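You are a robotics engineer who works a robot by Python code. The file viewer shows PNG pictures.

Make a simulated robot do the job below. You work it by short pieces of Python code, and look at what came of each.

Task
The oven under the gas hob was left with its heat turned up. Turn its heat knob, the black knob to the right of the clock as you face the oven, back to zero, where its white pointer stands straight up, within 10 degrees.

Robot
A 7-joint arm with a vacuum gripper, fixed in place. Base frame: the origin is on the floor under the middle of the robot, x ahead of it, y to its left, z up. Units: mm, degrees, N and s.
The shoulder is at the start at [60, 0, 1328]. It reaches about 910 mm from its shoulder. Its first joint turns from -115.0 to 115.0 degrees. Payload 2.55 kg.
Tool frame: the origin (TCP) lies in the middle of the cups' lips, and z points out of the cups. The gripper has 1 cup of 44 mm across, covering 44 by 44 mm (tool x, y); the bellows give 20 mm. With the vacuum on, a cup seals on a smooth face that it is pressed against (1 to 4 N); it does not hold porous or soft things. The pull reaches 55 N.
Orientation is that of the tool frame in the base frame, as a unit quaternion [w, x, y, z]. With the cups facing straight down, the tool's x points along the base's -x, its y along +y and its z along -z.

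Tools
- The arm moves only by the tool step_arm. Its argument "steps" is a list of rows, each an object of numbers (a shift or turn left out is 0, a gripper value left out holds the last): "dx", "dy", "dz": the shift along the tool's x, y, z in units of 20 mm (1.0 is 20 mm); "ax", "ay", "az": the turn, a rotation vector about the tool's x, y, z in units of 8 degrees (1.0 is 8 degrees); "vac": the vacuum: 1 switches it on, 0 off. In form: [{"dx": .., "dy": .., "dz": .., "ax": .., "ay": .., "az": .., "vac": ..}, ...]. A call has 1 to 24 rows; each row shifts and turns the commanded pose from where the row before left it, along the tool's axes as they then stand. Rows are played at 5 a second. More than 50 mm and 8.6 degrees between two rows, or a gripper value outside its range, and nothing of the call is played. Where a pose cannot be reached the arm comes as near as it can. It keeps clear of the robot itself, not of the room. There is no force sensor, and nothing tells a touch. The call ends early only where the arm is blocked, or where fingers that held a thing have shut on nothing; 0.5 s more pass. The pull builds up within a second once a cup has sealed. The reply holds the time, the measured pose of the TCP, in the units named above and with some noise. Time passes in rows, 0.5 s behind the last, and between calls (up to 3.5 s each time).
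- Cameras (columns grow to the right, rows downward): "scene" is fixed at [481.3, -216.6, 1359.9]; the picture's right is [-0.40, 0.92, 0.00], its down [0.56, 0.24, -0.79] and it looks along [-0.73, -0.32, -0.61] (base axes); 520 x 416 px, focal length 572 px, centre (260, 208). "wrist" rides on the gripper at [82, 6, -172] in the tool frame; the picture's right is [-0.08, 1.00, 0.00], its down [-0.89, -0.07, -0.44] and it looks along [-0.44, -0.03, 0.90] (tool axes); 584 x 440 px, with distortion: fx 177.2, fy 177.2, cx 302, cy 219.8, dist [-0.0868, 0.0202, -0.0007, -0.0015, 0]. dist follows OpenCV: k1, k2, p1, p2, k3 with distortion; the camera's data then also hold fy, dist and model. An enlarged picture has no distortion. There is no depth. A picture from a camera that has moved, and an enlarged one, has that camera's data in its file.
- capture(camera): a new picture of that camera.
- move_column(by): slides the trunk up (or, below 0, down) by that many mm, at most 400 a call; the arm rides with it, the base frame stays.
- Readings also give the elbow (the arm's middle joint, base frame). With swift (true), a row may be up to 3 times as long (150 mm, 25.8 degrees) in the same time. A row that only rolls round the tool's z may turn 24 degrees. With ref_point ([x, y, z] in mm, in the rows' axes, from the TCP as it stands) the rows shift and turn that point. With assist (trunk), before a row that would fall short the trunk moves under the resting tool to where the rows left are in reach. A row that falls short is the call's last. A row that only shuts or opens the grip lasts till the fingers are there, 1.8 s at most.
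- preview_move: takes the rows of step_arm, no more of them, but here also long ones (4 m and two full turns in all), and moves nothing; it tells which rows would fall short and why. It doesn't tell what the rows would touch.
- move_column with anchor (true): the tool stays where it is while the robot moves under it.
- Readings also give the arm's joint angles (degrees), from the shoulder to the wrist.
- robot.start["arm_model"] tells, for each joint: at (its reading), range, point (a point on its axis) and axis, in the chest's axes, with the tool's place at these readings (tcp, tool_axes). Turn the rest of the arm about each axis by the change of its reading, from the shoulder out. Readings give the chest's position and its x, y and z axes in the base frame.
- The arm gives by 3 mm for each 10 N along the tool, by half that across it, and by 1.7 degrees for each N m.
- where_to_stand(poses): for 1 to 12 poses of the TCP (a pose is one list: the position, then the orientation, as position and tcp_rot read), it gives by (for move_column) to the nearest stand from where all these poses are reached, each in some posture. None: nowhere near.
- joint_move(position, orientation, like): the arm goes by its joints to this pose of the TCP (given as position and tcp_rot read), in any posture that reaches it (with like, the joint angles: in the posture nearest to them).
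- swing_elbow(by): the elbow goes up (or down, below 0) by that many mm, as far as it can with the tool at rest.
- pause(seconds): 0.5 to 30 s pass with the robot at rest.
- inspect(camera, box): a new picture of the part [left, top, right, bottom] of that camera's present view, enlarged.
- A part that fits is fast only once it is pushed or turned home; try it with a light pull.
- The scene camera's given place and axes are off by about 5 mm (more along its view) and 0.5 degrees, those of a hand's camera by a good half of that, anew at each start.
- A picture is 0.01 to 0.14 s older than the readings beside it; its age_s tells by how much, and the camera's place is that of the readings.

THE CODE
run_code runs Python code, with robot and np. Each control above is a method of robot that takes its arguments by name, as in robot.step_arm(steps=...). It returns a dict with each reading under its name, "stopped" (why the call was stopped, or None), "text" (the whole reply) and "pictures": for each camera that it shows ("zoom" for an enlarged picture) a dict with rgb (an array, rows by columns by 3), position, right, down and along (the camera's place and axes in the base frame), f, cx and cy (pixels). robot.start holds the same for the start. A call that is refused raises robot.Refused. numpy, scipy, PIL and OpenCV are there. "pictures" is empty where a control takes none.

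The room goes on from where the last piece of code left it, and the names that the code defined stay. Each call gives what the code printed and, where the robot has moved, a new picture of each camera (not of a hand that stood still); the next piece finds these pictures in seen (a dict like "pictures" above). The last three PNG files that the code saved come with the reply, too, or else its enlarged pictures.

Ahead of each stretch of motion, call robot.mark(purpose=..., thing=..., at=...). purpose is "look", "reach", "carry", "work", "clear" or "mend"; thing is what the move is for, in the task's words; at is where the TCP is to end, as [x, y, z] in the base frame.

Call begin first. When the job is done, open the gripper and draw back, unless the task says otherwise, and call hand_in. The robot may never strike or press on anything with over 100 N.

Request:
begin()

```text
The code runs in /workdir/runs/start0.
t: 0.0
position: [9.9, -422.3, 950.5]
tcp_rot: [0.0, 0.0, 1.0, 0.0]
joint angles: [96.8, 29.5, 41.4, 79.5, 0.0, 29.6, -96.8]
elbow: [34.5, -237.6, 1481.5]
trunk travel left (down, up): [-880.0, 110.0]
chest position: [1.1, -1.0, 1328.7]
chest axes: [[1.0, 0.0002, -0.0006], [-0.0002, 1.0, 0.0008], [0.0006, -0.0008, 1.0]]
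at 0 s; pictures: scene, wrist
```

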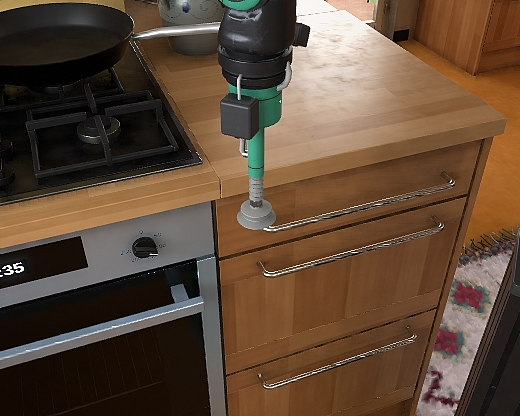

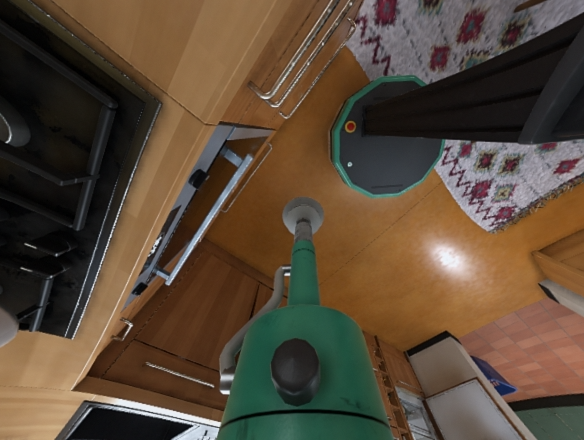

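```python
s=robot.start
print({k:v for k,v in s.items() if k not in('pictures',)})
for k,p in s['pictures'].items():
    print(k,{a:b for a,b in p.items() if a!='rgb'})
z1=robot.inspect(camera='scene',box=[105,213,190,281])
z2=robot.inspect(camera='wrist',box=[140,120,280,225])
for z in (z1,z2):
    print({a:b for a,b in z['pictures']['zoom'].items() if a!='rgb'}, z['pictures']['zoom']['rgb'].shape)
```

```text
{'stopped': None, 'text': 't: 0.0\nposition: [9.9, -422.3, 950.5]\ntcp_rot: [0.0, 0.0, 1.0, 0.0]\njoint angles: [96.8, 29.5, 41.4, 79.5, 0.0, 29.6, -96.8]\nelbow: [34.5, -237.6, 1481.5]\ntrunk travel left (down, up): [-880.0, 110.0]\nchest position: [1.1, -1.0, 1328.7]\nchest axes: [[1.0, 0.0002, -0.0006], [-0.0002, 1.0, 0.0008], [0.0006, -0.0008, 1.0]]', 't': 0.0, 'position': [9.9, -422.3, 950.5], 'tcp_rot': [0.0, 0.0, 1.0, 0.0], 'joint angles': [96.8, 29.5, 41.4, 79.5, 0.0, 29.6, -96.8], 'elbow': [34.5, -237.6, 1481.5], 'trunk travel left (down, up)': [-880.0, 110.0], 'chest position': [1.1, -1.0, 1328.7], 'chest axes': [[1.0, 0.0002, -0.0006], [-0.0002, 1.0, 0.0008], [0.0006, -0.0008, 1.0]], 'arm_model': {'at': [96.79, 29.51, 41.42, 79.46, -0.01, 29.61, -96.81], 'range': [[-112.0, 112.0], [-18.0, 155.0], [-26.0, 95.0], [2.0, 147.0], [-164.0, 164.0], [-115.0, 55.0], [-172.0, 172.0]], 'point': [[59.2, 1.0, -99.9], [59.2, 1.1, 0.1], [50.0, -75.5, 136.7], [31.1, -234.3, 154.3], [21.5, -314.9, 84.0], [9.1, -420.6, -102.9], [9.1, -420.6, -172.9]], 'axis': [[0.0006, -0.0008, -1.0], [0.993, -0.1182, 0.0007], [0.993, -0.1182, 0.0007], [0.993, -0.1182, 0.0007], [-0.0579, -0.4913, -0.869], [0.993, -0.1181, 0.0007], [0.0006, -0.0008, -1.0]], 'slides': [False, False, False, False, False, False, False], 'tcp': [9.2, -420.8, -375.9], 'tool_axes': [[-1.0, -0.0005, -0.0006], [-0.0005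, 1.0, -0.0008], [0.0006, -0.0008, -1.0]]}}
scene {'position': array([ 481.3, -216.6, 1359.9]), 'right': array([-0.4017,  0.9158,  0.    ]), 'down': array([ 0.5571,  0.2444, -0.7937]), 'along': array([-0.7268, -0.3188, -0.6083]), 'f': 571.5, 'cx': 260.0, 'cy': 208.0, 'age_s': 0.04}
wrist {'position': array([ -72.4, -415.2, 1122.8]), 'right': array([0.078 , 0.9969, 0.001 ]), 'down': array([ 0.8926, -0.0702,  0.4453]), 'along': array([ 0.444 , -0.0337, -0.8954]), 'f': 177.2, 'cx': 302.0, 'cy': 219.8, 'fy': 177.2, 'dist': array([-0.0868,  0.0202, -0.0007, -0.0015,  0.    ]), 'model': 'radial', 'age_s': 0.053}
{'position': array([ 481.3, -216.6, 1359.9]), 'right': array([-0.4017,  0.9158,  0.    ]), 'down': array([ 0.5571,  0.2444, -0.7937]), 'along': array([-0.7268, -0.3188, -0.6083]), 'f': 3496.1, 'cx': 948.2, 'cy': -30.6, 'age_s': 0.04} (416, 520, 3)
{'position': array([ -72.4, -415.2, 1122.8]), 'right': array([0.078 , 0.9969, 0.001 ]), 'down': array([ 0.8926, -0.0702,  0.4453]), 'along': array([ 0.444 , -0.0337, -0.8954]), 'f': 676.1, 'cx': 667.7, 'cy': 416.4, 'age_s': 0.053} (443, 584, 3)
at 0 s; pictures: 002_zoom.png, 003_zoom.png
```

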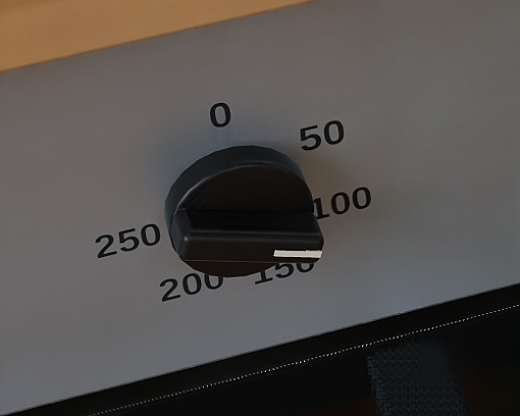

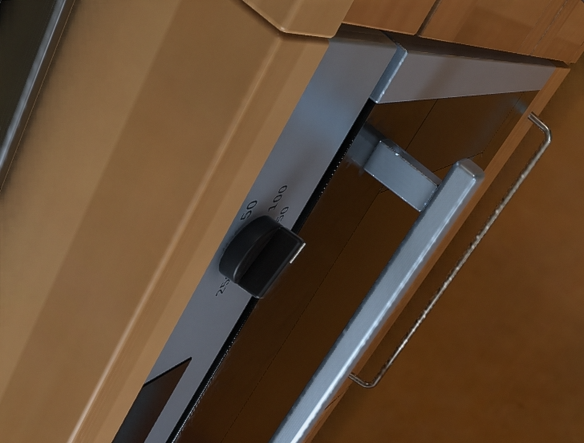

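```python
from PIL import Image
import cv2
def save(p,name,k=2):
    im=Image.fromarray(p['rgb'].astype('uint8')); im=im.resize((im.width*k,im.height*k),Image.LANCZOS); im.save(name)
def zoom(cam,box):
    return robot.inspect(camera=cam,box=box)['pictures']['zoom']
A=zoom('scene',[120,227,172,268]); B=zoom('wrist',[180,163,222,195]); C=zoom('scene',[0,170,260,378])
def gam(p,g=0.55):
    q=dict(p); q['rgb']=(255*(p['rgb']/255.)**g); return q
save(gam(A),'a.png');save(gam(B),'b.png');save(gam(C,.8),'c.png')
```

```text
at 0 s; pictures: a.png, b.png, c.png
```

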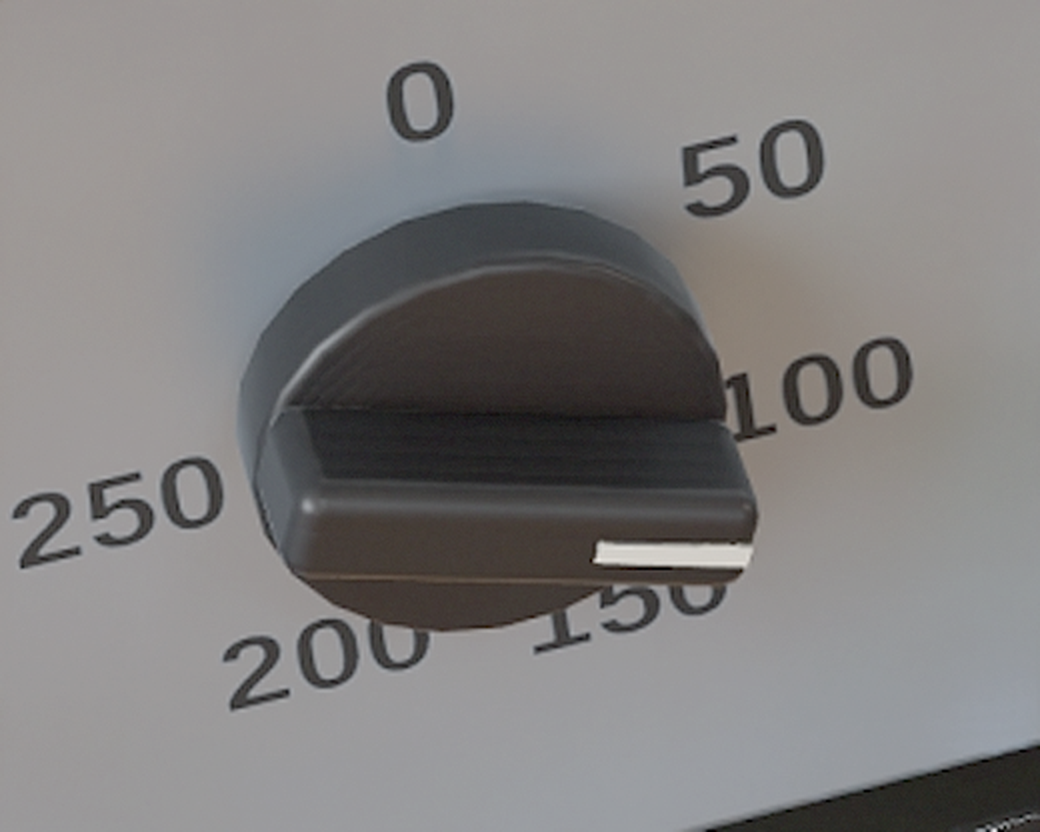

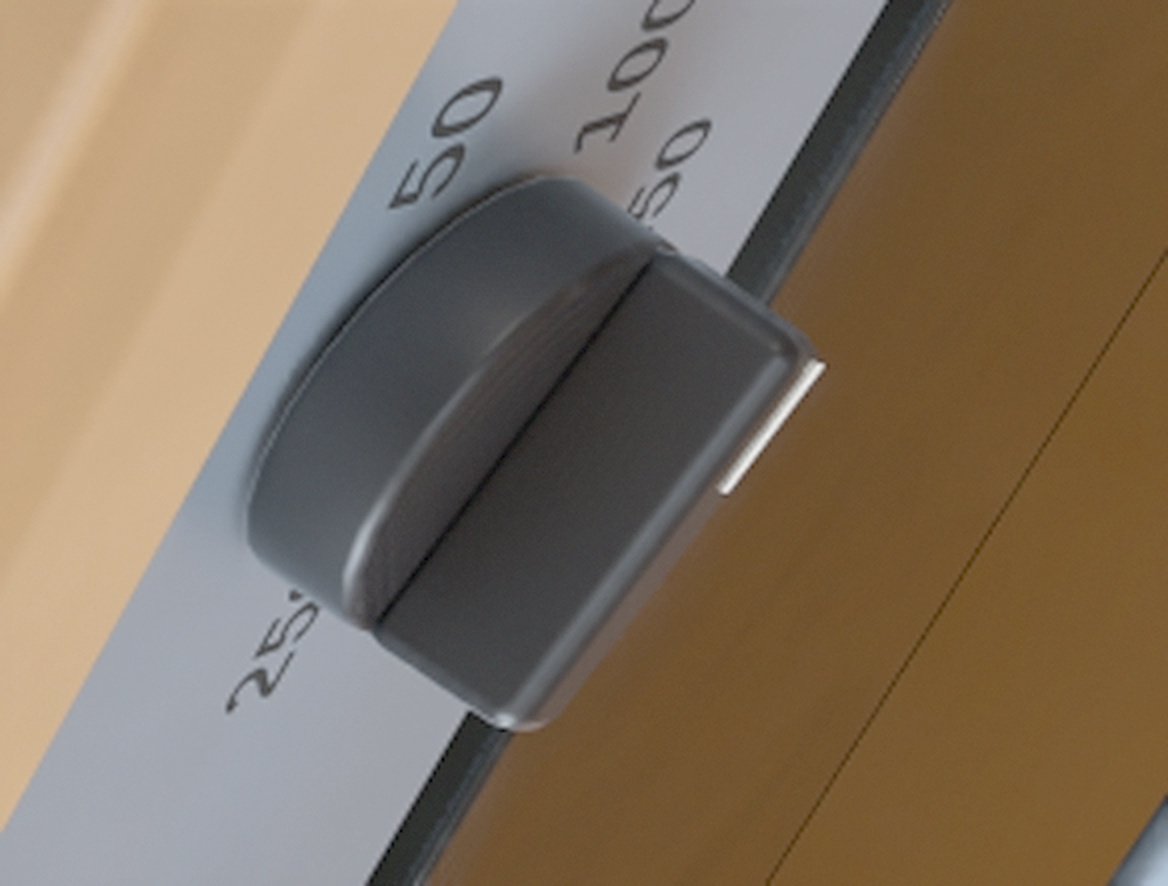

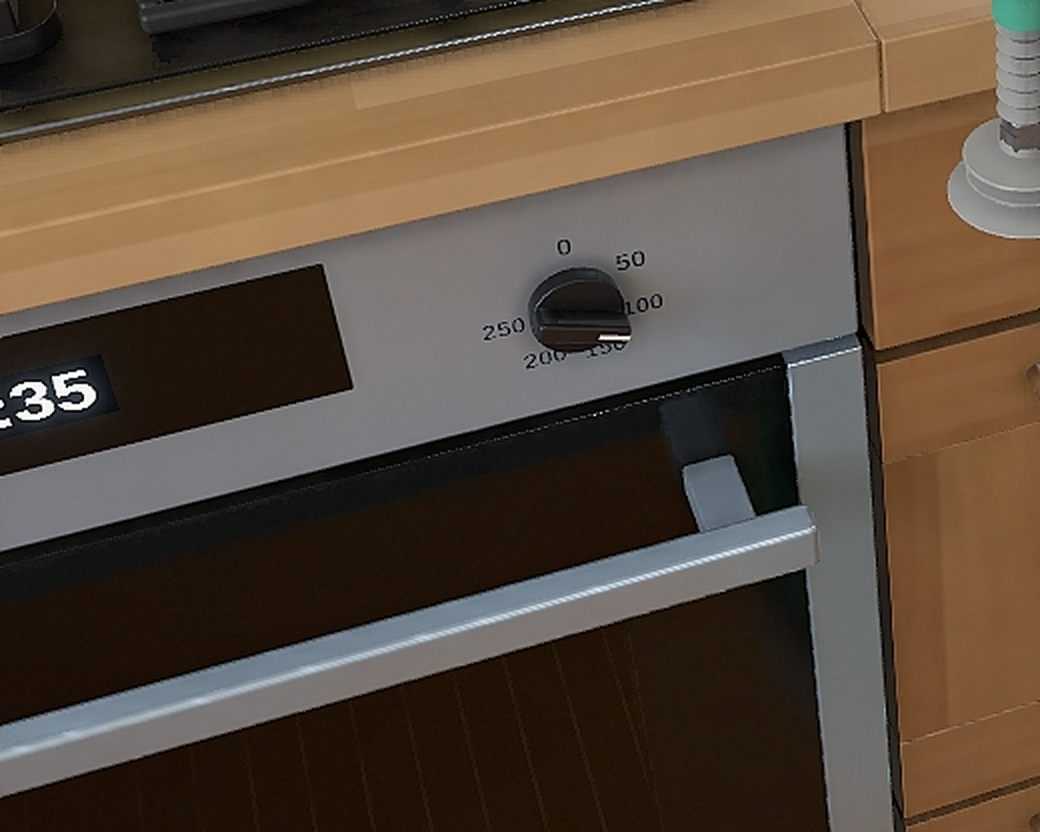

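```python
np.set_printoptions(precision=2,suppress=True)
def ray(p,u,v):
    d=p['along']+p['right']*(u-p['cx'])/p['f']+p['down']*(v-p['cy'])/p['f']
    return np.array(p['position'],float),d/np.linalg.norm(d)
def tri(*rs):
    M=np.zeros((3,3));b=np.zeros(3)
    for o,d in rs:
        P=np.eye(3)-np.outer(d,d);M+=P;b+=P@o
    x=np.linalg.solve(M,b)
    return x,[float(np.linalg.norm(np.cross(x-o,d))) for o,d in rs]
def proj(p,X):
    d=np.array(X,float)-p['position']
    return np.stack([p['cx']+p['f']*(d@p['right'])/(d@p['along']),p['cy']+p['f']*(d@p['down'])/(d@p['along'])],-1)
def hit(r,P,n):
    o,d=r;return o+d*((P-o)@n)/(d@n)
Z2=z2['pictures']['zoom']
pts={'ptr_in':((A,596/2,553/2),(B,724/2,490/2)),'ptr_out':((A,752/2,557/2),(B,819/2,362/2)),
'0of50':((A,792/2,158/2),(B,467/2,107/2)),'5of50':((A,715/2,180/2),(B,427/2,175/2)),
'0of100':((A,812/2,388/2),(B,639/2,53/2)),'2of250':((A,45/2,528/2),(B,255/2,680/2)),
'clockBR':((C,353/2,388/2),(Z2,191,357)),'handle_end':((C,808/2,507/2),(Z2,467,158)),
'door corner':((C,860/2,337/2),(Z2,401,44)),'strip left':((C,783/2,353/2),(Z2,370,99)),'counterlow':((C,884/2,113/2),(Z2,334,37))}
P={}
for k,v in pts.items():
    P[k],e=tri(*[ray(*a) for a in v]);print(k,P[k],e)
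# horizontal direction from scene lines
def hdir(p,a,b):
    n=np.cross(ray(p,*a)[1],ray(p,*b)[1]);d=np.cross(n,[0,0,1]);d/=np.linalg.norm(d);return d,np.degrees(np.arctan2(d[1],d[0]))
print(hdir(C,(0,549/2),(783/2,351/2)),hdir(C,(0,722/2),(806/2,506/2)),hdir(C,(0,313/2),(845/2,123/2)))
print(hdir(B,(368/2,884/2),(888/2,0)),hdir(Z2,(272,442),(457,162)))
```

```text
ptr_in [ -10.01 -599.37  811.18] [4.255421026080185, 4.255421026080402]
ptr_out [ -17.55 -591.7   807.58] [4.074702996608402, 4.074702996608373]
0of50 [ -38.41 -598.99  826.13] [4.089822360799782, 4.089822360799941]
5of50 [ -34.46 -603.19  825.72] [3.9847219868314423, 3.9847219868312314]
0of100 [ -38.38 -599.71  803.85] [4.340959981482261, 4.3409599814823805]
2of250 [   1.23 -639.18  808.12] [4.181299554665592, 4.181299554665839]
clockBR [  36.52 -674.36  797.8 ] [4.201458803818273, 4.201458803817937]
handle_end [ -40.85 -535.28  722.79] [6.379478254811315, 6.379478254811253]
door corner [ -96.4  -542.15  761.95] [4.040018769091587, 4.040018769091951]
strip left [ -74.55 -563.31  763.37] [4.804600026799989, 4.804600026800207]
counterlow [ -92.12 -523.92  877.84] [4.438541826942704, 4.438541826942552]
(array([ 0.7 , -0.71,  0.  ]), np.float64(-45.20202992587118)) (array([ 0.7 , -0.71,  0.  ]), np.float64(-45.62285735286611)) (array([ 0.7 , -0.71,  0.  ]), np.float64(-45.2265393639752))
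(array([ 0.71, -0.7 ,  0.  ]), np.float64(-44.72849142766033)) (array([ 0.71, -0.7 ,  0.  ]), np.float64(-44.528948552231434))
at 0 s; pictures: none, as the robot has not moved
```

```python
from scipy.spatial.transform import Rotation as Rot
def Rq(q): return Rot.from_quat([q[1],q[2],q[3],q[0]]).as_matrix()
def qR(R):
    q=Rot.from_matrix(R).as_quat();return [float(q[3]),float(q[0]),float(q[1]),float(q[2])]
D=zoom('scene',[222,182,292,238]);E=zoom('wrist',[268,190,340,244])
def over(p,curves,name,k=2,g=0.8):
    im=np.array(Image.fromarray(gam(p,g)['rgb'].astype('uint8')).resize((p['rgb'].shape[1]*k,p['rgb'].shape[0]*k),Image.LANCZOS))
    for c in curves:
        for u in np.atleast_2d(proj(p,c))*k:
            cv2.circle(im,(int(round(u[0])),int(round(u[1]))),2,(255,0,0),-1)
    Image.fromarray(im).save(name)
T0=np.array(s['position']);R0=Rq(s['tcp_rot'])
th=np.linspace(0,2*np.pi,60)
def lip(T,R,r=22,z=0): return T+np.outer(np.cos(th),R[:,0])*r+np.outer(np.sin(th),R[:,1])*r+z*R[:,2]
over(D,[lip(T0,R0),T0,[T0-R0[:,2]*k for k in range(0,60,5)]],'a.png');over(E,[lip(T0,R0),T0,[T0-R0[:,2]*k for k in range(0,60,5)]],'b.png')
```

```text
at 0 s; pictures: a.png, b.png
```

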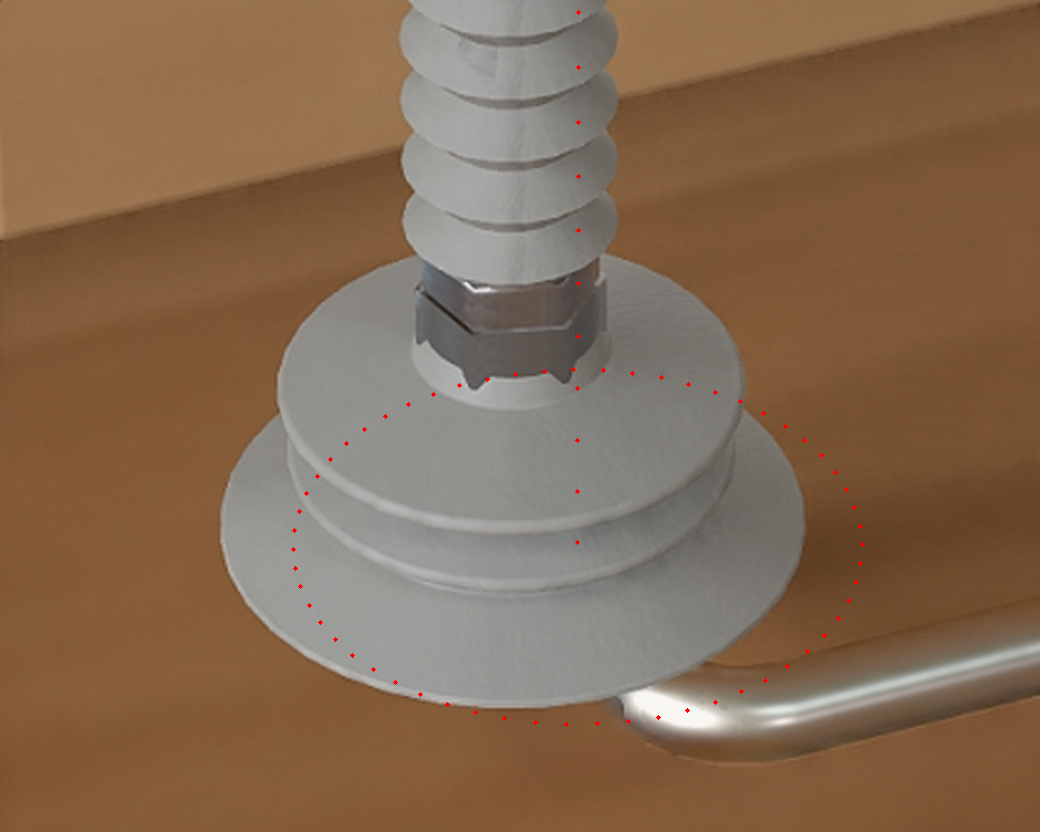

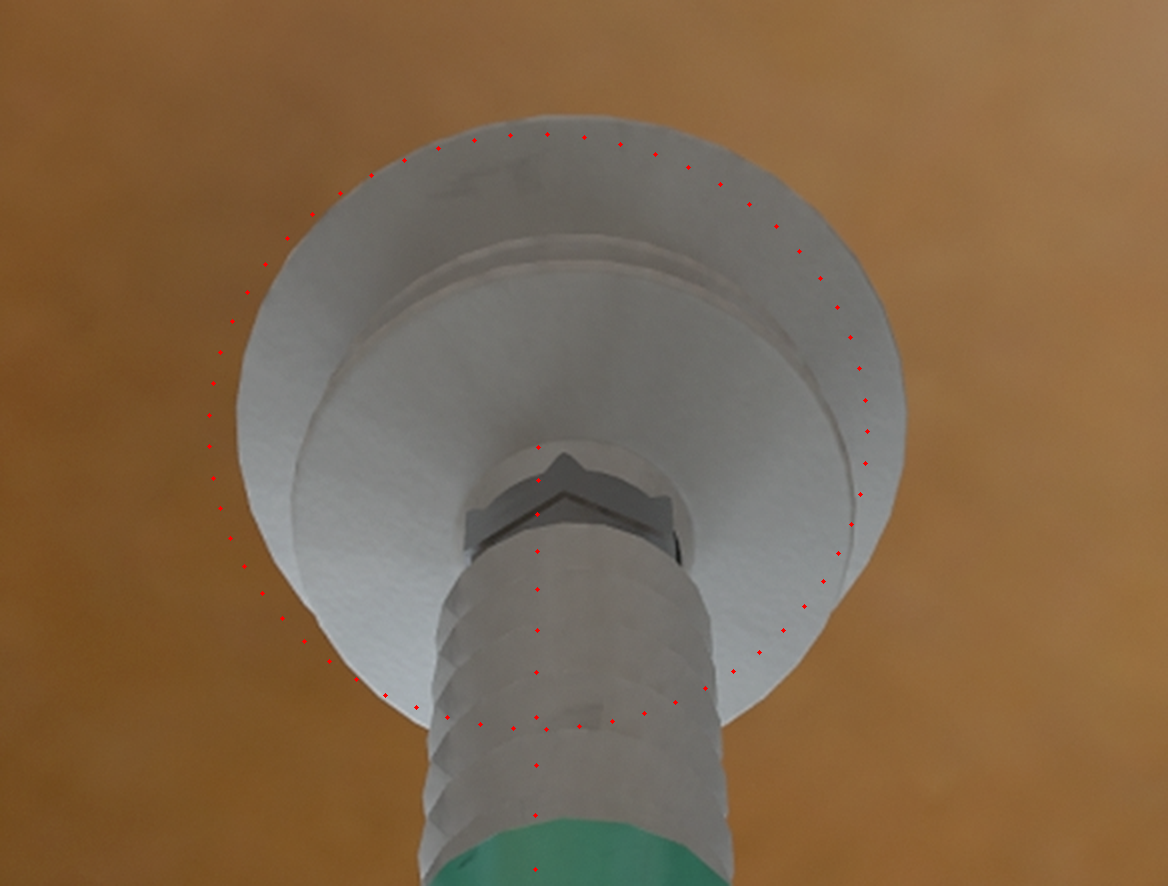

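```python
def corr_from(p,obs,pred):
    a=ray(p,*obs)[1];b=ray(p,*pred)[1];v=np.cross(a,b)
    M=np.stack([p['right'],p['down'],p['along']],1)
    return M.T@v
cs=corr_from(D,(512/2,527/2),(578/2,546/2));cw=corr_from(E,(571.5/2,418/2),(538.5/2,431/2))
print(np.degrees(cs),np.degrees(cw))
def fix(p,c):
    M=np.stack([p['right'],p['down'],p['along']],1)@Rot.from_rotvec(c).as_matrix()
    q=dict(p);q['right'],q['down'],q['along']=M.T;return q
for k,v in pts.items():
    P[k],e=tri(ray(fix(v[0][0],cs),*v[0][1:]),ray(fix(v[1][0],cw),*v[1][1:]));
    n=np.array([1,1,0])/2**.5; r=np.array([-1,1,0])/2**.5; up=np.array([0,0,1.])
    print(k,P[k],np.array([P[k]@r,P[k]@n,P[k][2]]),round(e[0],2))
def Rtool(a):  # a: clock angle of tool x (deg, clockwise from up as one faces the oven)
    x=up*np.cos(np.radians(a))+r*np.sin(np.radians(a));z=-n;return np.stack([x,np.cross(z,x),z],1)
def rows_from(poses,T,R):
    out=[]
    for T2,R2 in poses:
        d=R.T@(T2-T)/20;a=np.degrees(Rot.from_matrix(R.T@R2).as_rotvec())/8
        out.append(dict(zip(('dx','dy','dz','ax','ay','az'),map(float,[*d,*a]))));T,R=T2,R2
    return out
K=P['ptr_in']-r*6.5+up*2
print(K)
print(robot.where_to_stand(poses=[[*map(float,K+n*d),*qR(Rtool(a))] for d,a in((60,50),(-10,50),(-10,0),(-10,-60),(80,-60))])['text'])
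```

```text
[-0.13  0.45 -0.01] [-0.26 -0.66 -0.01]
ptr_in [ -10.73 -597.17  812.96] [-414.68 -429.85  812.96] 1.04
ptr_out [ -18.2  -589.56  809.25] [-404.01 -429.75  809.25] 1.23
0of50 [ -38.95 -596.44  828.03] [-394.2  -449.29  828.03] 1.07
5of50 [ -35.03 -600.6   827.69] [-399.92 -449.46  827.69] 1.19
0of100 [ -38.92 -597.34  805.66] [-394.86 -449.9   805.66] 1.01
2of250 [   0.36 -636.53  810.49] [-450.35 -449.84  810.49] 1.22
clockBR [  35.32 -671.61  800.53] [-499.87 -449.93  800.53] 1.38
handle_end [ -41.35 -534.21  722.66] [-348.51 -406.99  722.66] 0.48
door corner [ -96.81 -540.48  762.19] [-313.72 -450.63  762.19] 1.56
strip left [ -74.97 -561.53  764.13] [-344.05 -450.08  764.13] 0.83
counterlow [ -92.47 -521.74  878.38] [-303.54 -434.31  878.38] 0.19
[  -6.13 -601.77  814.96]
by: -300.0
at 0 s; pictures: scene, wrist
```

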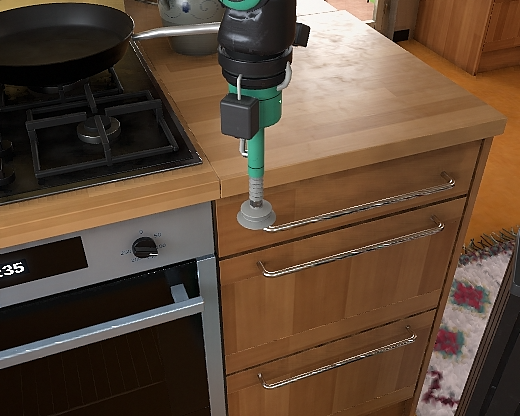

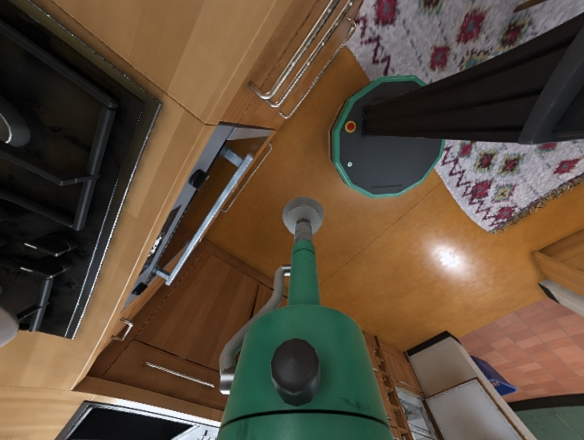

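```python
from scipy.optimize import least_squares
am=s['arm_model'];q0=np.array(am['at']);rg=np.array(am['range'])
def fk(q,chest):
    R=np.eye(3);t=np.zeros(3);js=[]
    for i in range(7):
        p=np.array(am['point'][i]);a=np.array(am['axis'][i]);js.append(R@p+t+chest)
        Ri=Rot.from_rotvec(a/np.linalg.norm(a)*np.radians(q[i]-q0[i])).as_matrix()
        t=t+R@(p-Ri@p);R=R@Ri
    return R@np.array(am['tcp'])+t+chest,R@np.array(am['tool_axes']).T,np.array(js)
def ik(T,R,chest,qs,w=0.02):
    def f(q):
        t,Rr,_=fk(q,chest)
        return np.r_[t-T,300*Rot.from_matrix(Rr.T@R).as_rotvec(),w*(q-qs)]
    o=least_squares(f,np.clip(qs,rg[:,0]+.1,rg[:,1]-.1),bounds=(rg[:,0],rg[:,1]))
    return o.x,np.linalg.norm(o.fun[:6])
from scipy.spatial.transform import Slerp
def path(Ta,Ra,Tb,Rb,N):
    sl=Slerp([0,1],Rot.from_matrix([Ra,Rb]))
    return [(Ta+(Tb-Ta)*u,sl(u).as_matrix()) for u in np.linspace(0,1,N+1)[1:]]
ch=np.array(s['chest position'])
for dz in (0,-150,-250,-300,-350,-400):
    c=ch+[0,0,dz];q,e=ik(T0,R0,c,q0);print(dz,'start',q,round(e,1))
    for T,R in path(T0,R0,K+n*50,Rtool(50),12): q,e=ik(T,R,c,q)
    print('  pre',q,round(e,1))
    for T,R in path(K-n*10,Rtool(50),K-n*10,Rtool(-60),4): q,e=ik(T,R,c,q)
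    print('  end',q,round(e,1))
pv=robot.preview_move(steps=rows_from(path(T0,R0,K+n*50,Rtool(50),12)+[(K-n*10,Rtool(50)),(K-n*10,Rtool(-60))],T0,R0));print(pv['text'])
```

```text
0 start [ 96.81  29.98  41.41  79.11  -0.09  29.54 -96.73] 0.0
  pre [  75.64  155.    -22.08    2.   -112.11   55.      8.88] 89.2
  end [  79.64  155.    -23.34    2.   -115.17   55.   -100.99] 60.8
-150 start [ 96.8   12.08  34.31  87.01  -0.06  46.64 -96.75] 0.0
  pre [  75.4    47.81   95.      2.   -114.32   55.     18.06] 101.9
  end [  80.51   58.87   82.08    2.   -118.67   55.    -92.09] 81.8
-250 start [ 96.79  25.16 -12.57 111.3   -0.05  55.   -96.75] 7.3
  pre [  75.19   23.46   95.     22.97 -111.83   55.     14.18] 99.6
  end [  79.95   38.8    95.      2.   -115.11   55.    -99.35] 69.1
-300 start [ 96.78  18.7  -12.79 113.86  -0.05  55.   -96.76] 33.7
  pre [  75.02    8.62   95.     36.43 -111.77   55.     13.02] 94.8
  end [  79.72   27.1    95.     11.63 -113.59   55.   -101.72] 67.6
-350 start [ 96.78  12.96 -12.81 115.33  -0.05  55.   -96.76] 61.5
  pre [  74.82   -2.83   95.     44.77 -111.09   55.     10.16] 87.9
  end [  79.51   11.97   95.     25.85 -113.48   55.   -102.48] 62.7
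-400 start [ 96.78   8.02 -12.82 115.87  -0.05  55.   -96.76] 90.1
  pre [  74.55  -12.33   95.     50.12 -109.86   55.      6.15] 80.0
  end [  79.15    1.6    95.     33.05 -112.24   55.   -105.6 ] 55.6
would fall short: row 9, 10, 11, 12, 13, 14 (row 9: joint 4, 6 at its end (1 is at the shoulder); short by 7.0 mm and 4.0 degrees; the last pose is in reach with the trunk moved by -150.0 mm; with assist the robot looks for a place from which the rows are in reach)
at 0 s; pictures: scene, wrist
```

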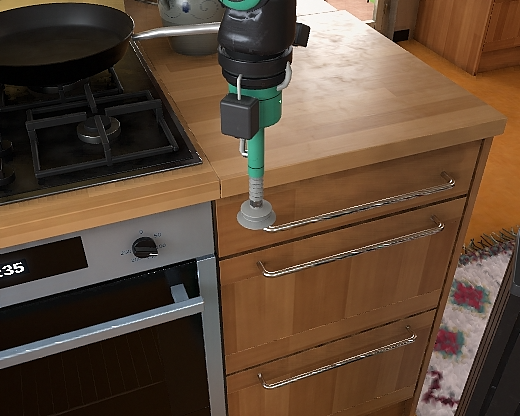

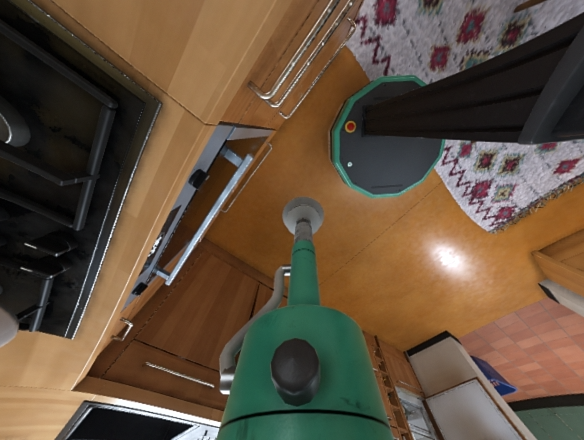

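```python
for dz in (0,-100,-150,-200,-250,-300,-350,-400):
    c=ch+[0,0,dz]
    q=np.array([65,60,41,60,70,-70,-100.])
    print(dz)
    for d,a in((50,50),(-10,50),(-10,0),(-10,-60),(80,-60)):
        q,e=ik(K+n*d,Rtool(a),c,q);print('  ',d,a,q,round(e,1))
```

```text
0
   50 50 [  66.86  141.52  -12.73   19.31   70.98  -76.82 -160.03] 14.6
   -10 50 [  74.66  139.78  -12.84   19.28   64.3   -70.7  -160.12] 27.1
   -10 0 [  77.85  118.24  -12.84   68.87   49.09  -81.05 -172.  ] 101.2
   -10 -60 [  66.6   108.94  -12.84  108.36   55.63  -93.88 -172.  ] 330.2
   80 -60 [  54.23  110.75  -12.84  112.78   63.8   -92.58 -172.  ] 293.6
-100
   50 50 [  66.56   95.51   24.79   41.43   69.43  -83.38 -147.12] 0.0
   -10 50 [  73.98  100.85   19.48   35.76   63.15  -78.67 -151.26] 0.0
   -10 0 [  76.67  104.27  -12.82   85.19   51.76  -85.57 -172.  ] 80.4
   -10 -60 [  65.74  100.77  -12.84  120.3    59.08  -99.93 -172.  ] 315.3
   80 -60 [  54.21  102.43  -12.84  124.91   66.58  -98.21 -172.  ] 276.7
-150
   50 50 [  66.56   81.1    31.92   51.03   69.19  -84.19 -144.95] 0.0
   -10 50 [  73.98   85.2    27.88   46.11   62.63  -80.09 -148.44] 0.0
   -10 0 [  76.39   96.98  -12.82   93.07   52.45  -86.98 -172.  ] 75.3
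   -10 -60 [  65.5    96.73  -12.81  126.06   60.63 -102.87 -172.  ] 310.7
   80 -60 [  54.33   98.29  -12.84  130.82   67.88 -100.99 -172.  ] 271.2
-200
   50 50 [  66.56   68.94   36.02   59.73   69.14  -84.42 -144.35] 0.0
   -10 50 [  73.97   72.61   32.58   55.02   62.48  -80.56 -147.53] 0.0
   -10 0 [  76.28   89.64  -12.81  100.53   52.73  -87.94 -172.  ] 73.8
   -10 -60 [  65.34   92.78  -12.83  131.7    62.13 -105.77 -172.  ] 308.1
   80 -60 [  54.53   94.22  -12.83  136.63   69.14 -103.78 -172.  ] 267.8
-250
   50 50 [  66.56   58.22   38.03   67.77   69.2   -84.19 -144.97] 0.0
   -10 50 [  73.97   61.77   34.98   63.07   62.54  -80.37 -147.89] 0.0
   -10 0 [  76.34   82.32  -12.81  107.45   52.58  -88.53 -172.  ] 75.7
   -10 -60 [  65.26   88.94  -12.84  137.21   63.6  -108.69 -172.  ] 307.7
   80 -60 [  54.8    90.24  -12.82  142.3    70.4  -106.61 -172.  ] 266.6
-300
   50 50 [  66.56   48.63   38.44   75.15   69.38  -83.55 -146.67] 0.0
   -10 50 [  73.97   52.19   35.69   70.35   62.79  -79.65 -149.32] 0.0
   -10 0 [  76.56   75.11  -12.81  113.73   52.03  -88.81 -172.  ] 81.0
   -10 -60 [  65.26   85.23  -12.83  142.57   65.08 -111.64 -172.  ] 309.4
   80 -60 [  55.21   86.09  -11.86  147.     71.71 -109.55 -172.  ] 267.6
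-350
   50 50 [  66.56   39.99   37.6    81.72   69.72  -82.53 -149.42] 0.0
   -10 50 [  73.97   43.67   35.13   76.76   63.25  -78.43 -151.75] 0.0
   -10 0 [  76.95   68.09  -12.81  119.3    51.06  -88.83 -172.  ] 89.6
   -10 -60 [  65.4    81.41  -11.99  147.     66.59 -114.64 -172.  ] 313.5
   80 -60 [  56.07   80.46   -5.93  147.     73.22 -112.75 -172.  ] 271.8
-400
   50 50 [  66.55   32.2    35.84   87.28   70.25  -81.17 -153.19] 0.0
   -10 50 [  73.97   36.05   33.64   82.15   63.99  -76.78 -155.15] 0.0
   -10 0 [  77.58   61.28  -12.82  124.1    49.65  -88.56 -172.  ] 101.1
   -10 -60 [  64.75   75.22   -6.93  147.     68.33 -115.   -172.  ] 320.7
   80 -60 [  56.39   74.69   -0.36  147.     74.96 -115.   -172.  ] 279.5
at 0 s; pictures: none, as the robot has not moved
```

```python
def L(X): X=np.array(X);return np.stack([X@r,X@n,X[...,2]],-1)
def W(a): return a[0]*r+a[1]*n+a[2]*up
print(robot.where_to_stand(poses=[[*map(float,K+n*d),*qR(Rtool(a))] for d,a in((60,155),(-25,155),(-25,100),(-25,35),(80,40))])['text'])
for dz in(-150,-200):
  c=ch+[0,0,dz]
  qg,e=ik(K+n*60,Rtool(155),c,np.array([66,70,41,55,70,-84,-40.]));print(dz,qg,e)
  for u in np.linspace(0,1,11):
    t,R,js=fk(q0+(qg-q0)*u,c);print(round(u,1),'tcp',L(t),'cam',L(t+R@[82,6,-172]),'wrist',L(js[5]))
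Af=fix(A,cs)
a,b=[L(hit(ray(Af,*u),W([0,-429.8,0]),n)) for u in((596/2,553/2),(752/2,557/2))];print(a,b,np.degrees(np.arctan2(b[0]-a[0],b[2]-a[2])))
print('zero',L(hit(ray(Af,420/2,102/2),W([0,-449.7,0]),n)))
```

```text
by: -300.0
-150 [ 65.24  79.02  36.96  47.58  70.53 -84.37 -40.54] 0.0029088580615327765
0.0 tcp [-305.54 -290.97  802.8 ] cam [-243.17 -344.72  974.75] wrist [-305.33 -290.9  1075.8 ]
0.1 tcp [-367.58 -310.19  783.35] cam [-272.9  -335.37  946.9 ] wrist [-327.55 -280.76 1051.79]
0.2 tcp [-420.63 -330.16  771.17] cam [-300.63 -323.55  919.16] wrist [-348.21 -267.92 1026.93]
0.3 tcp [-462.52 -350.12  764.95] cam [-325.97 -309.82  891.74] wrist [-366.96 -252.55 1001.34]
0.4 tcp [-491.84 -368.9   763.48] cam [-348.45 -294.78  864.92] wrist [-383.47 -234.86  975.18]
0.5 tcp [-507.95 -385.    765.71] cam [-367.52 -278.97  839.06] wrist [-397.44 -215.1   948.61]
0.6 tcp [-511.03 -396.74  770.9 ] cam [-382.54 -262.83  814.53] wrist [-408.6  -193.58  921.77]
0.7 tcp [-502.   -402.45  778.6 ] cam [-392.91 -246.65  791.74] wrist [-416.71 -170.61  894.83]
0.8 tcp [-482.47 -400.59  788.58] cam [-398.11 -230.53  771.12] wrist [-421.61 -146.57  867.95]
0.9 tcp [-454.66 -389.98  800.74] cam [-397.81 -214.35  753.11] wrist [-423.15 -121.85  841.29]
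1.0 tcp [-421.18 -369.85  814.96] cam [-391.96 -197.85  738.11] wrist [-421.25  -96.85  815.03]
-200 [ 65.24  66.67  41.05  56.46  70.47 -84.58 -39.95] 0.00064098739450723
0.0 tcp [-305.54 -290.97  752.8 ] cam [-243.17 -344.72  924.75] wrist [-305.33 -290.9  1025.8 ]
0.1 tcp [-365.33 -307.67  737.32] cam [-270.7  -332.87  900.89] wrist [-325.45 -278.37 1005.8 ]
0.2 tcp [-416.3  -325.84  729.46] cam [-296.42 -319.22  877.55] wrist [-344.19 -263.83  985.36]
0.3 tcp [-456.42 -344.7   727.88] cam [-320.08 -304.34  854.87] wrist [-361.32 -247.42  964.56]
0.4 tcp [-484.41 -363.04  731.28] cam [-341.33 -288.78  833.07] wrist [-376.63 -229.29  943.47]
0.5 tcp [-499.76 -379.29  738.61] cam [-359.73 -273.04  812.42] wrist [-389.94 -209.66  922.17]
0.6 tcp [-502.75 -391.68  749.08] cam [-374.74 -257.5   793.24] wrist [-401.06 -188.72  900.72]
0.7 tcp [-494.43 -398.41  762.18] cam [-385.82 -242.33  775.86] wrist [-409.87 -166.71  879.2 ]
0.8 tcp [-476.48 -397.83  777.65] cam [-392.53 -227.52  760.64] wrist [-416.22 -143.88  857.7 ]
0.9 tcp [-451.18 -388.61  795.31] cam [-394.59 -212.83  747.94] wrist [-420.04 -120.51  836.28]
1.0 tcp [-421.18 -369.85  814.96] cam [-391.96 -197.85  738.1 ] wrist [-421.26  -96.85  815.02]
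[-413.93 -429.8   811.96] [-403.08 -429.8   807.98] 110.10776511378792
zero [-418.79 -449.7   839.65]
at 0 s; pictures: scene, wrist
```

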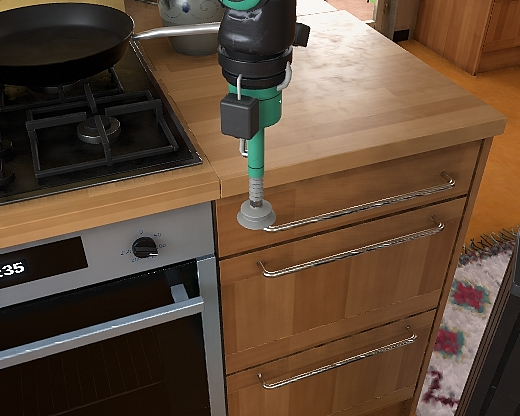

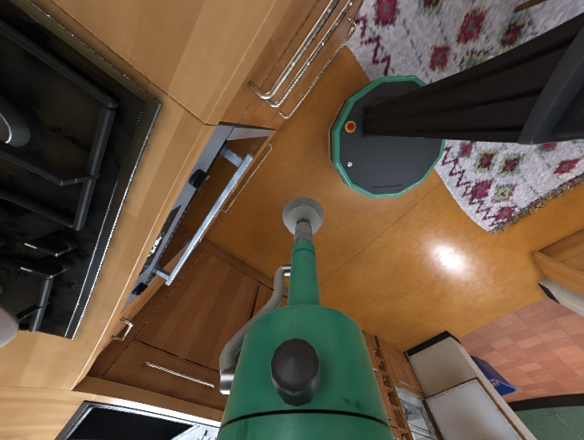

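```python
K=W([-419.5,-429.8,814.5])
dz=-170;c=ch+[0,0,dz];Tp=K+n*110;a0=170
qg,e=ik(Tp,Rtool(a0),c,np.array([60,70,41,55,75,-88,-25.]));print(qg,e)
tr=np.array([L(fk(q0+(qg-q0)*u,c)[0]) for u in np.linspace(0,1,11)]);print(tr)
assert tr[:,1].min()>-378 and e<1
robot.mark(purpose='reach',thing='heat knob of the oven',at=[float(x) for x in Tp])
o=robot.move_column(by=dz);print(o['text'])
o=robot.joint_move(position=[float(x) for x in Tp],orientation=qR(Rtool(a0)),like=[float(x) for x in qg]);print(o['text'])
```

```text
[ 58.36  71.83  41.06  53.84  76.99 -86.95 -22.99] 0.00043326538461147955
[[-305.54 -290.97  782.8 ]
 [-370.19 -303.3   764.33]
 [-424.93 -316.5   753.29]
 [-467.59 -330.07  748.18]
 [-496.81 -343.    747.73]
 [-512.12 -353.84  751.  ]
 [-513.88 -360.92  757.48]
 [-503.31 -362.48  767.  ]
 [-482.3  -356.94  779.64]
 [-453.39 -343.    795.5 ]
 [-419.5  -319.8   814.5 ]]
t: 2.7
position: [10.2, -422.7, 782.7]
tcp_rot: [-0.001, 0.0, 1.0, 0.001]
joint angles: [96.8, 29.3, 42.2, 78.8, -0.1, 29.7, -96.8]
elbow: [34.6, -237.5, 1310.9]
trunk travel left (down, up): [-710.0, 280.0]
chest position: [1.1, -0.6, 1159.7]
chest axes: [[1.0, 0.0, -0.0005], [0.0, 1.0, 0.0008], [0.0005, -0.0008, 1.0]]
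t: 7.4
position: [69.9, -522.9, 815.3]
tcp_rot: [-0.211, -0.626, -0.329, 0.675]
joint angles: [58.4, 70.4, 41.9, 54.5, 76.9, -86.9, -23.0]
elbow: [205.8, -238.6, 1113.9]
trunk travel left (down, up): [-710.0, 280.0]
chest position: [0.5, -0.5, 1155.7]
chest axes: [[1.0, 0.0, -0.0013], [0.0, 1.0, 0.0008], [0.0013, -0.0008, 1.0]]
at 7 s; pictures: scene, wrist
```

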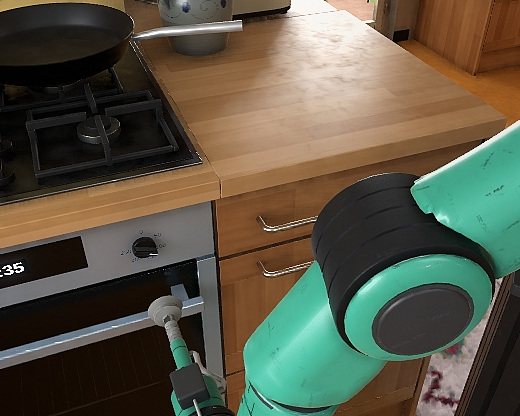

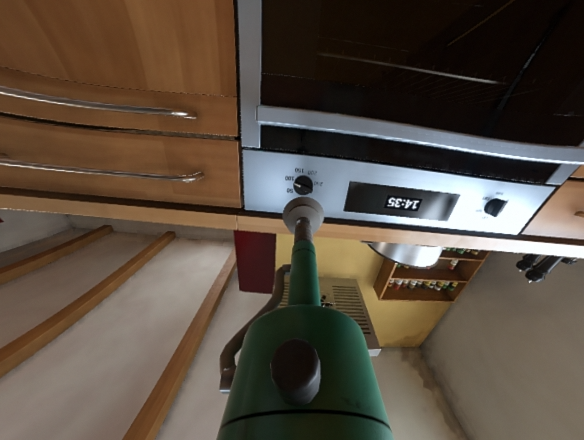

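```python
o1=o;T1=np.array(o['position']);R1=Rq(o['tcp_rot'])
F=zoom('wrist',[274,162,334,207]);G=zoom('scene',[135,286,197,336]);H=zoom('wrist',[470,190,518,226])
save(gam(F,.7),'a.png');over(fix(G,cs),[lip(T1,R1,22.4),[T1-R1[:,2]*k for k in range(0,60,5)]],'b.png');save(gam(H,.7),'c.png')
print(L(T1),np.degrees(Rot.from_matrix(Rtool(a0).T@R1).as_rotvec()))
```

```text
[-419.17 -320.32  815.3 ] [-0.08 -0.02 -0.37]
at 7 s; pictures: a.png, b.png, c.png
```

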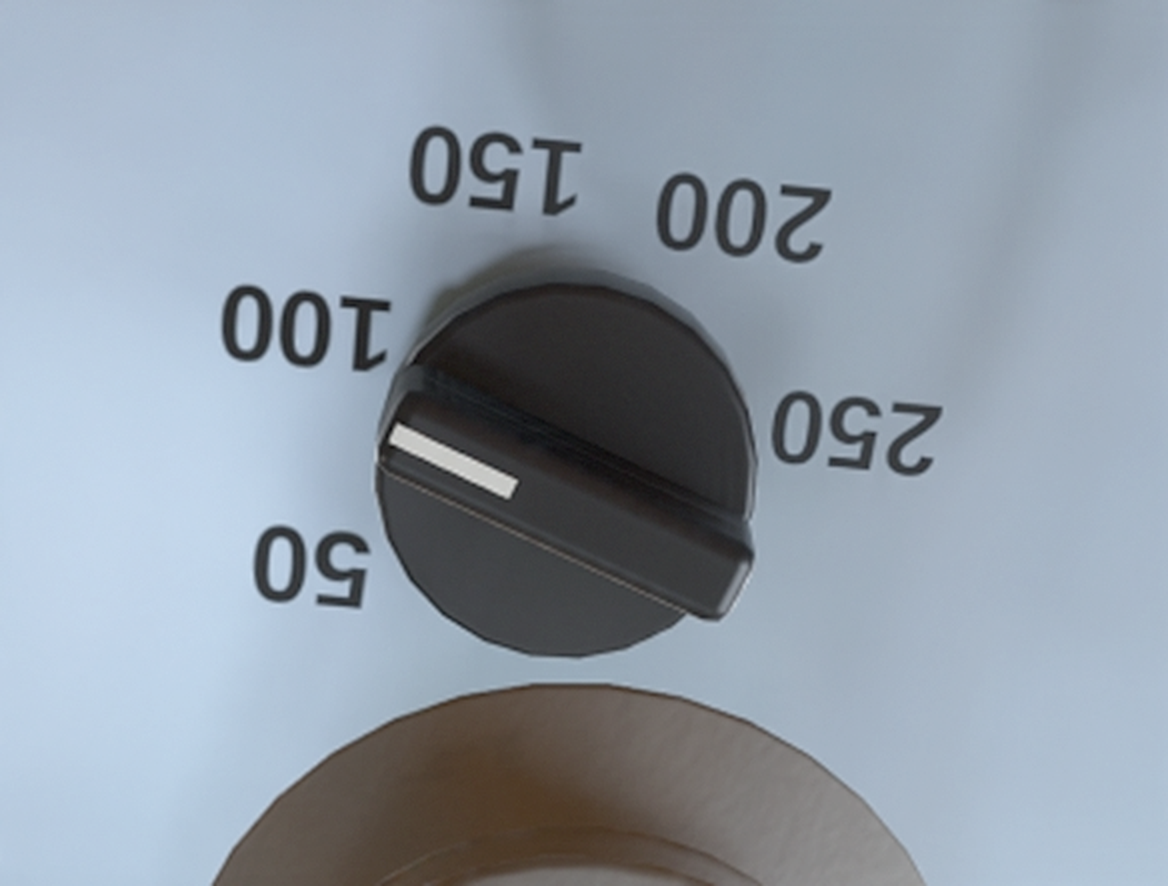

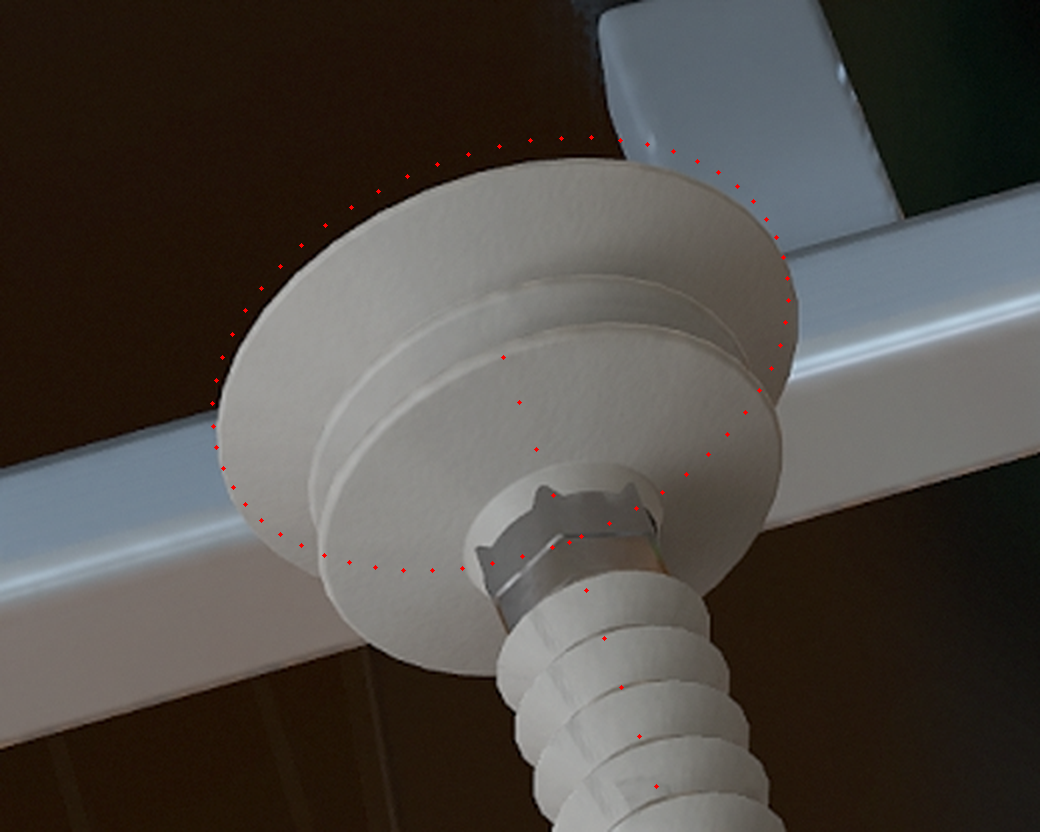

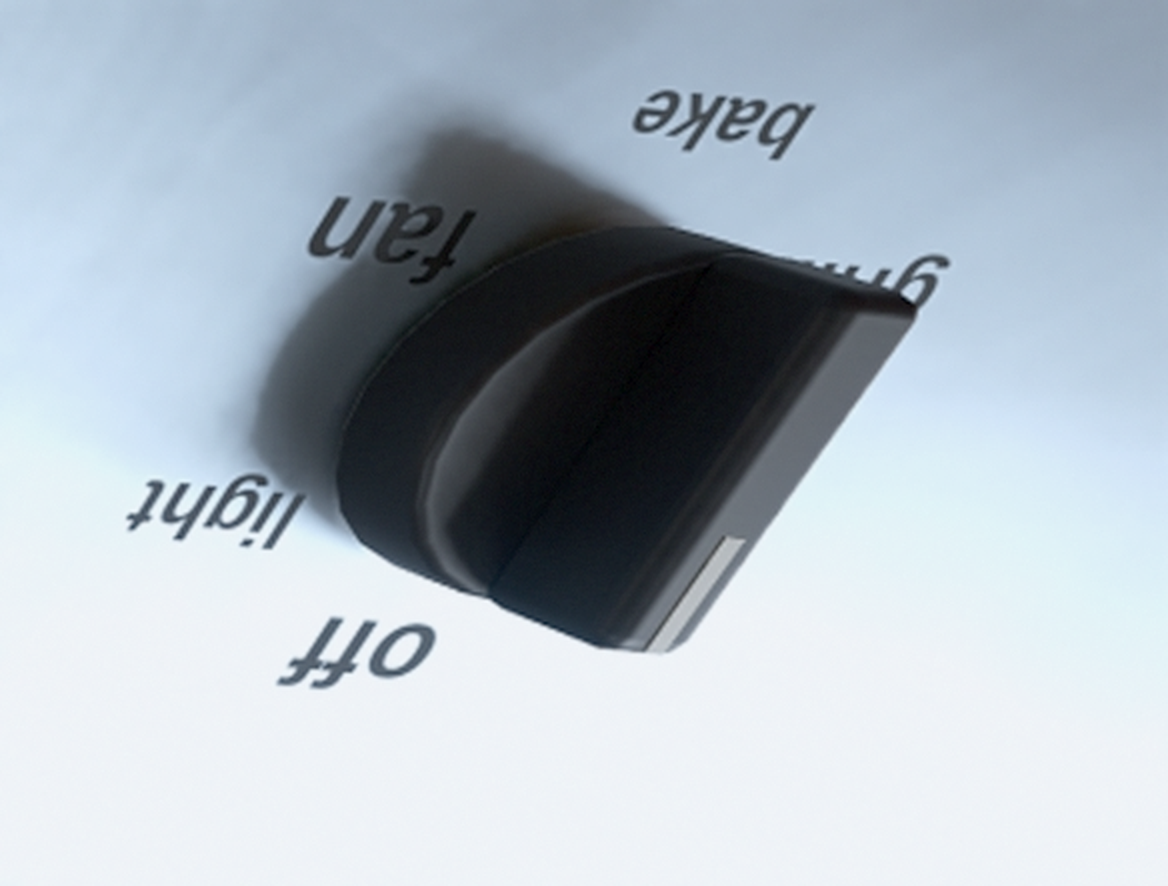

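```python
obs={k:[('s',)+v[0],('w',)+v[1]] for k,v in pts.items() if k not in('handle_end','counterlow')}
for k,u in {'ptr_in':(514,489),'ptr_out':(391,433),'0of50':(280,564),'5of50':(341,570),'0of100':(306,329),'2of250':(914,438)}.items():
    obs[k].append(('w',F,u[0]/2,u[1]/2))
keys=list(obs)
def fix6(p,c):
    q=fix(p,c[:3]);q['position']=p['position']+np.stack([p['right'],p['down'],p['along']],1)@c[3:];return q
known=[('s',D,512/2,527/2,T0,.5),('w',E,571.5/2,418/2,T0,.25),('s',G,508/2,378/2,T1,.5)]
def res(x):
    c={'s':x[:6],'w':x[6:12]};out=[x[:3]/.009,x[3:6]/5,x[6:9]/.005,x[9:12]/3]
    def e(t,p,u,v,X,sg):
        q=fix6(p,c[t]);return (proj(q,X)-[u,v])/q['f']*((X-q['position'])@q['along'])/sg
    for i,k in enumerate(keys):
        for ob in obs[k]: out.append(e(*ob,x[12+3*i:15+3*i],.4 if i<6 else 1))
    for kn in known: out.append(e(*kn))
    return np.concatenate(out)
sol=least_squares(res,np.r_[cs,0,0,0,cw,0,0,0,np.concatenate([P[k] for k in keys])],x_scale='jac')
x=sol.x;CS,CW=x[:6],x[6:12];print(sol.cost,np.degrees(CS[:3]),CS[3:],np.degrees(CW[:3]),CW[3:])
Q={k:x[12+3*i:15+3*i] for i,k in enumerate(keys)}
for k in keys:print(k,L(Q[k]))
Ff=fix6(F,CW);ntop=Q['ptr_in']@n
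for u in((405,390),(378,462),(755,548),(722,620)): print(L(hit(ray(Ff,u[0]/2,u[1]/2),n*(ntop-1.5),n)))
for u in((375,480),(757,470),(568,283),(568,658)): print('disc',L(hit(ray(Ff,u[0]/2,u[1]/2),n*(ntop-12),n)))
```

```text
2.591021377114326 [0.09 0.25 0.14] [2.09 2.02 2.54] [-0.11 -0.14 -0.02] [-1.74  1.53 -0.15]
ptr_in [-414.14 -428.07  815.62]
ptr_out [-403.5  -428.06  811.91]
0of50 [-393.92 -447.56  830.42]
5of50 [-399.54 -447.58  830.32]
0of100 [-394.58 -447.89  808.64]
2of250 [-449.68 -447.87  812.98]
clockBR [-498.72 -447.82  802.99]
door corner [-313.97 -448.95  765.43]
strip left [-344.07 -448.21  767.43]
[-404.18 -429.57  808.56]
[-402.42 -429.57  814.93]
[-435.18 -429.57  819.15]
[-433.16 -429.57  825.81]
disc [-402.06 -440.07  819.52]
disc [-435.43 -440.07  815.22]
disc [-417.18 -440.07  800.63]
disc [-420.69 -440.07  834.11]
at 7 s; pictures: none, as the robot has not moved
```

```python
K=W([-418.8,-428.3,817.3])
Tc,Rc=Tp.copy(),Rtool(a0)
ps=[(K+n*d+(Tp-K-n*((Tp-K)@n))*w,Rtool(a0)) for d,w in((90,.7),(65,.35),(40,.1),(20,0),(8,0),(1,0),(-4,0),(-9,0),(-14,0))]
rows=rows_from(ps,Tc,Rc)
for rw in rows[5:]: rw['vac']=1
print(robot.preview_move(steps=rows+[{'dz':.5},{'az':-8},{'az':-8}])['text'])
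robot.mark(purpose='reach',thing='heat knob of the oven',at=[float(v) for v in ps[-1][0]])
o=robot.step_arm(steps=rows);Tc,Rc=ps[-1];print(o['text'],L(o['position']))
G=zoom('scene',[116,224,181,276]);F=zoom('wrist',[262,180,346,243])
over(fix6(G,CS),[lip(K,Rc,22.4)],'a.png',g=.6);save(gam(F,.7),'b.png')
```

```text
every row is in reach
t: 9.5
position: [-17.0, -609.3, 817.6]
tcp_rot: [-0.213, -0.627, -0.324, 0.676]
joint angles: [74.4, 76.6, 35.4, 47.0, 62.3, -80.1, -28.4]
elbow: [135.5, -272.4, 1099.6]
joints allow a turn about the tool's z of: [210.0, -140.0]
trunk travel left (down, up): [-710.0, 280.0]
chest position: [0.2, -0.8, 1155.8]
chest axes: [[1.0, 0.0001, -0.001], [-0.0001, 1.0, 0.001], [0.001, -0.001, 1.0]] [-418.82 -442.86  817.6 ]
at 9 s; pictures: scene, wrist, a.png, b.png
```

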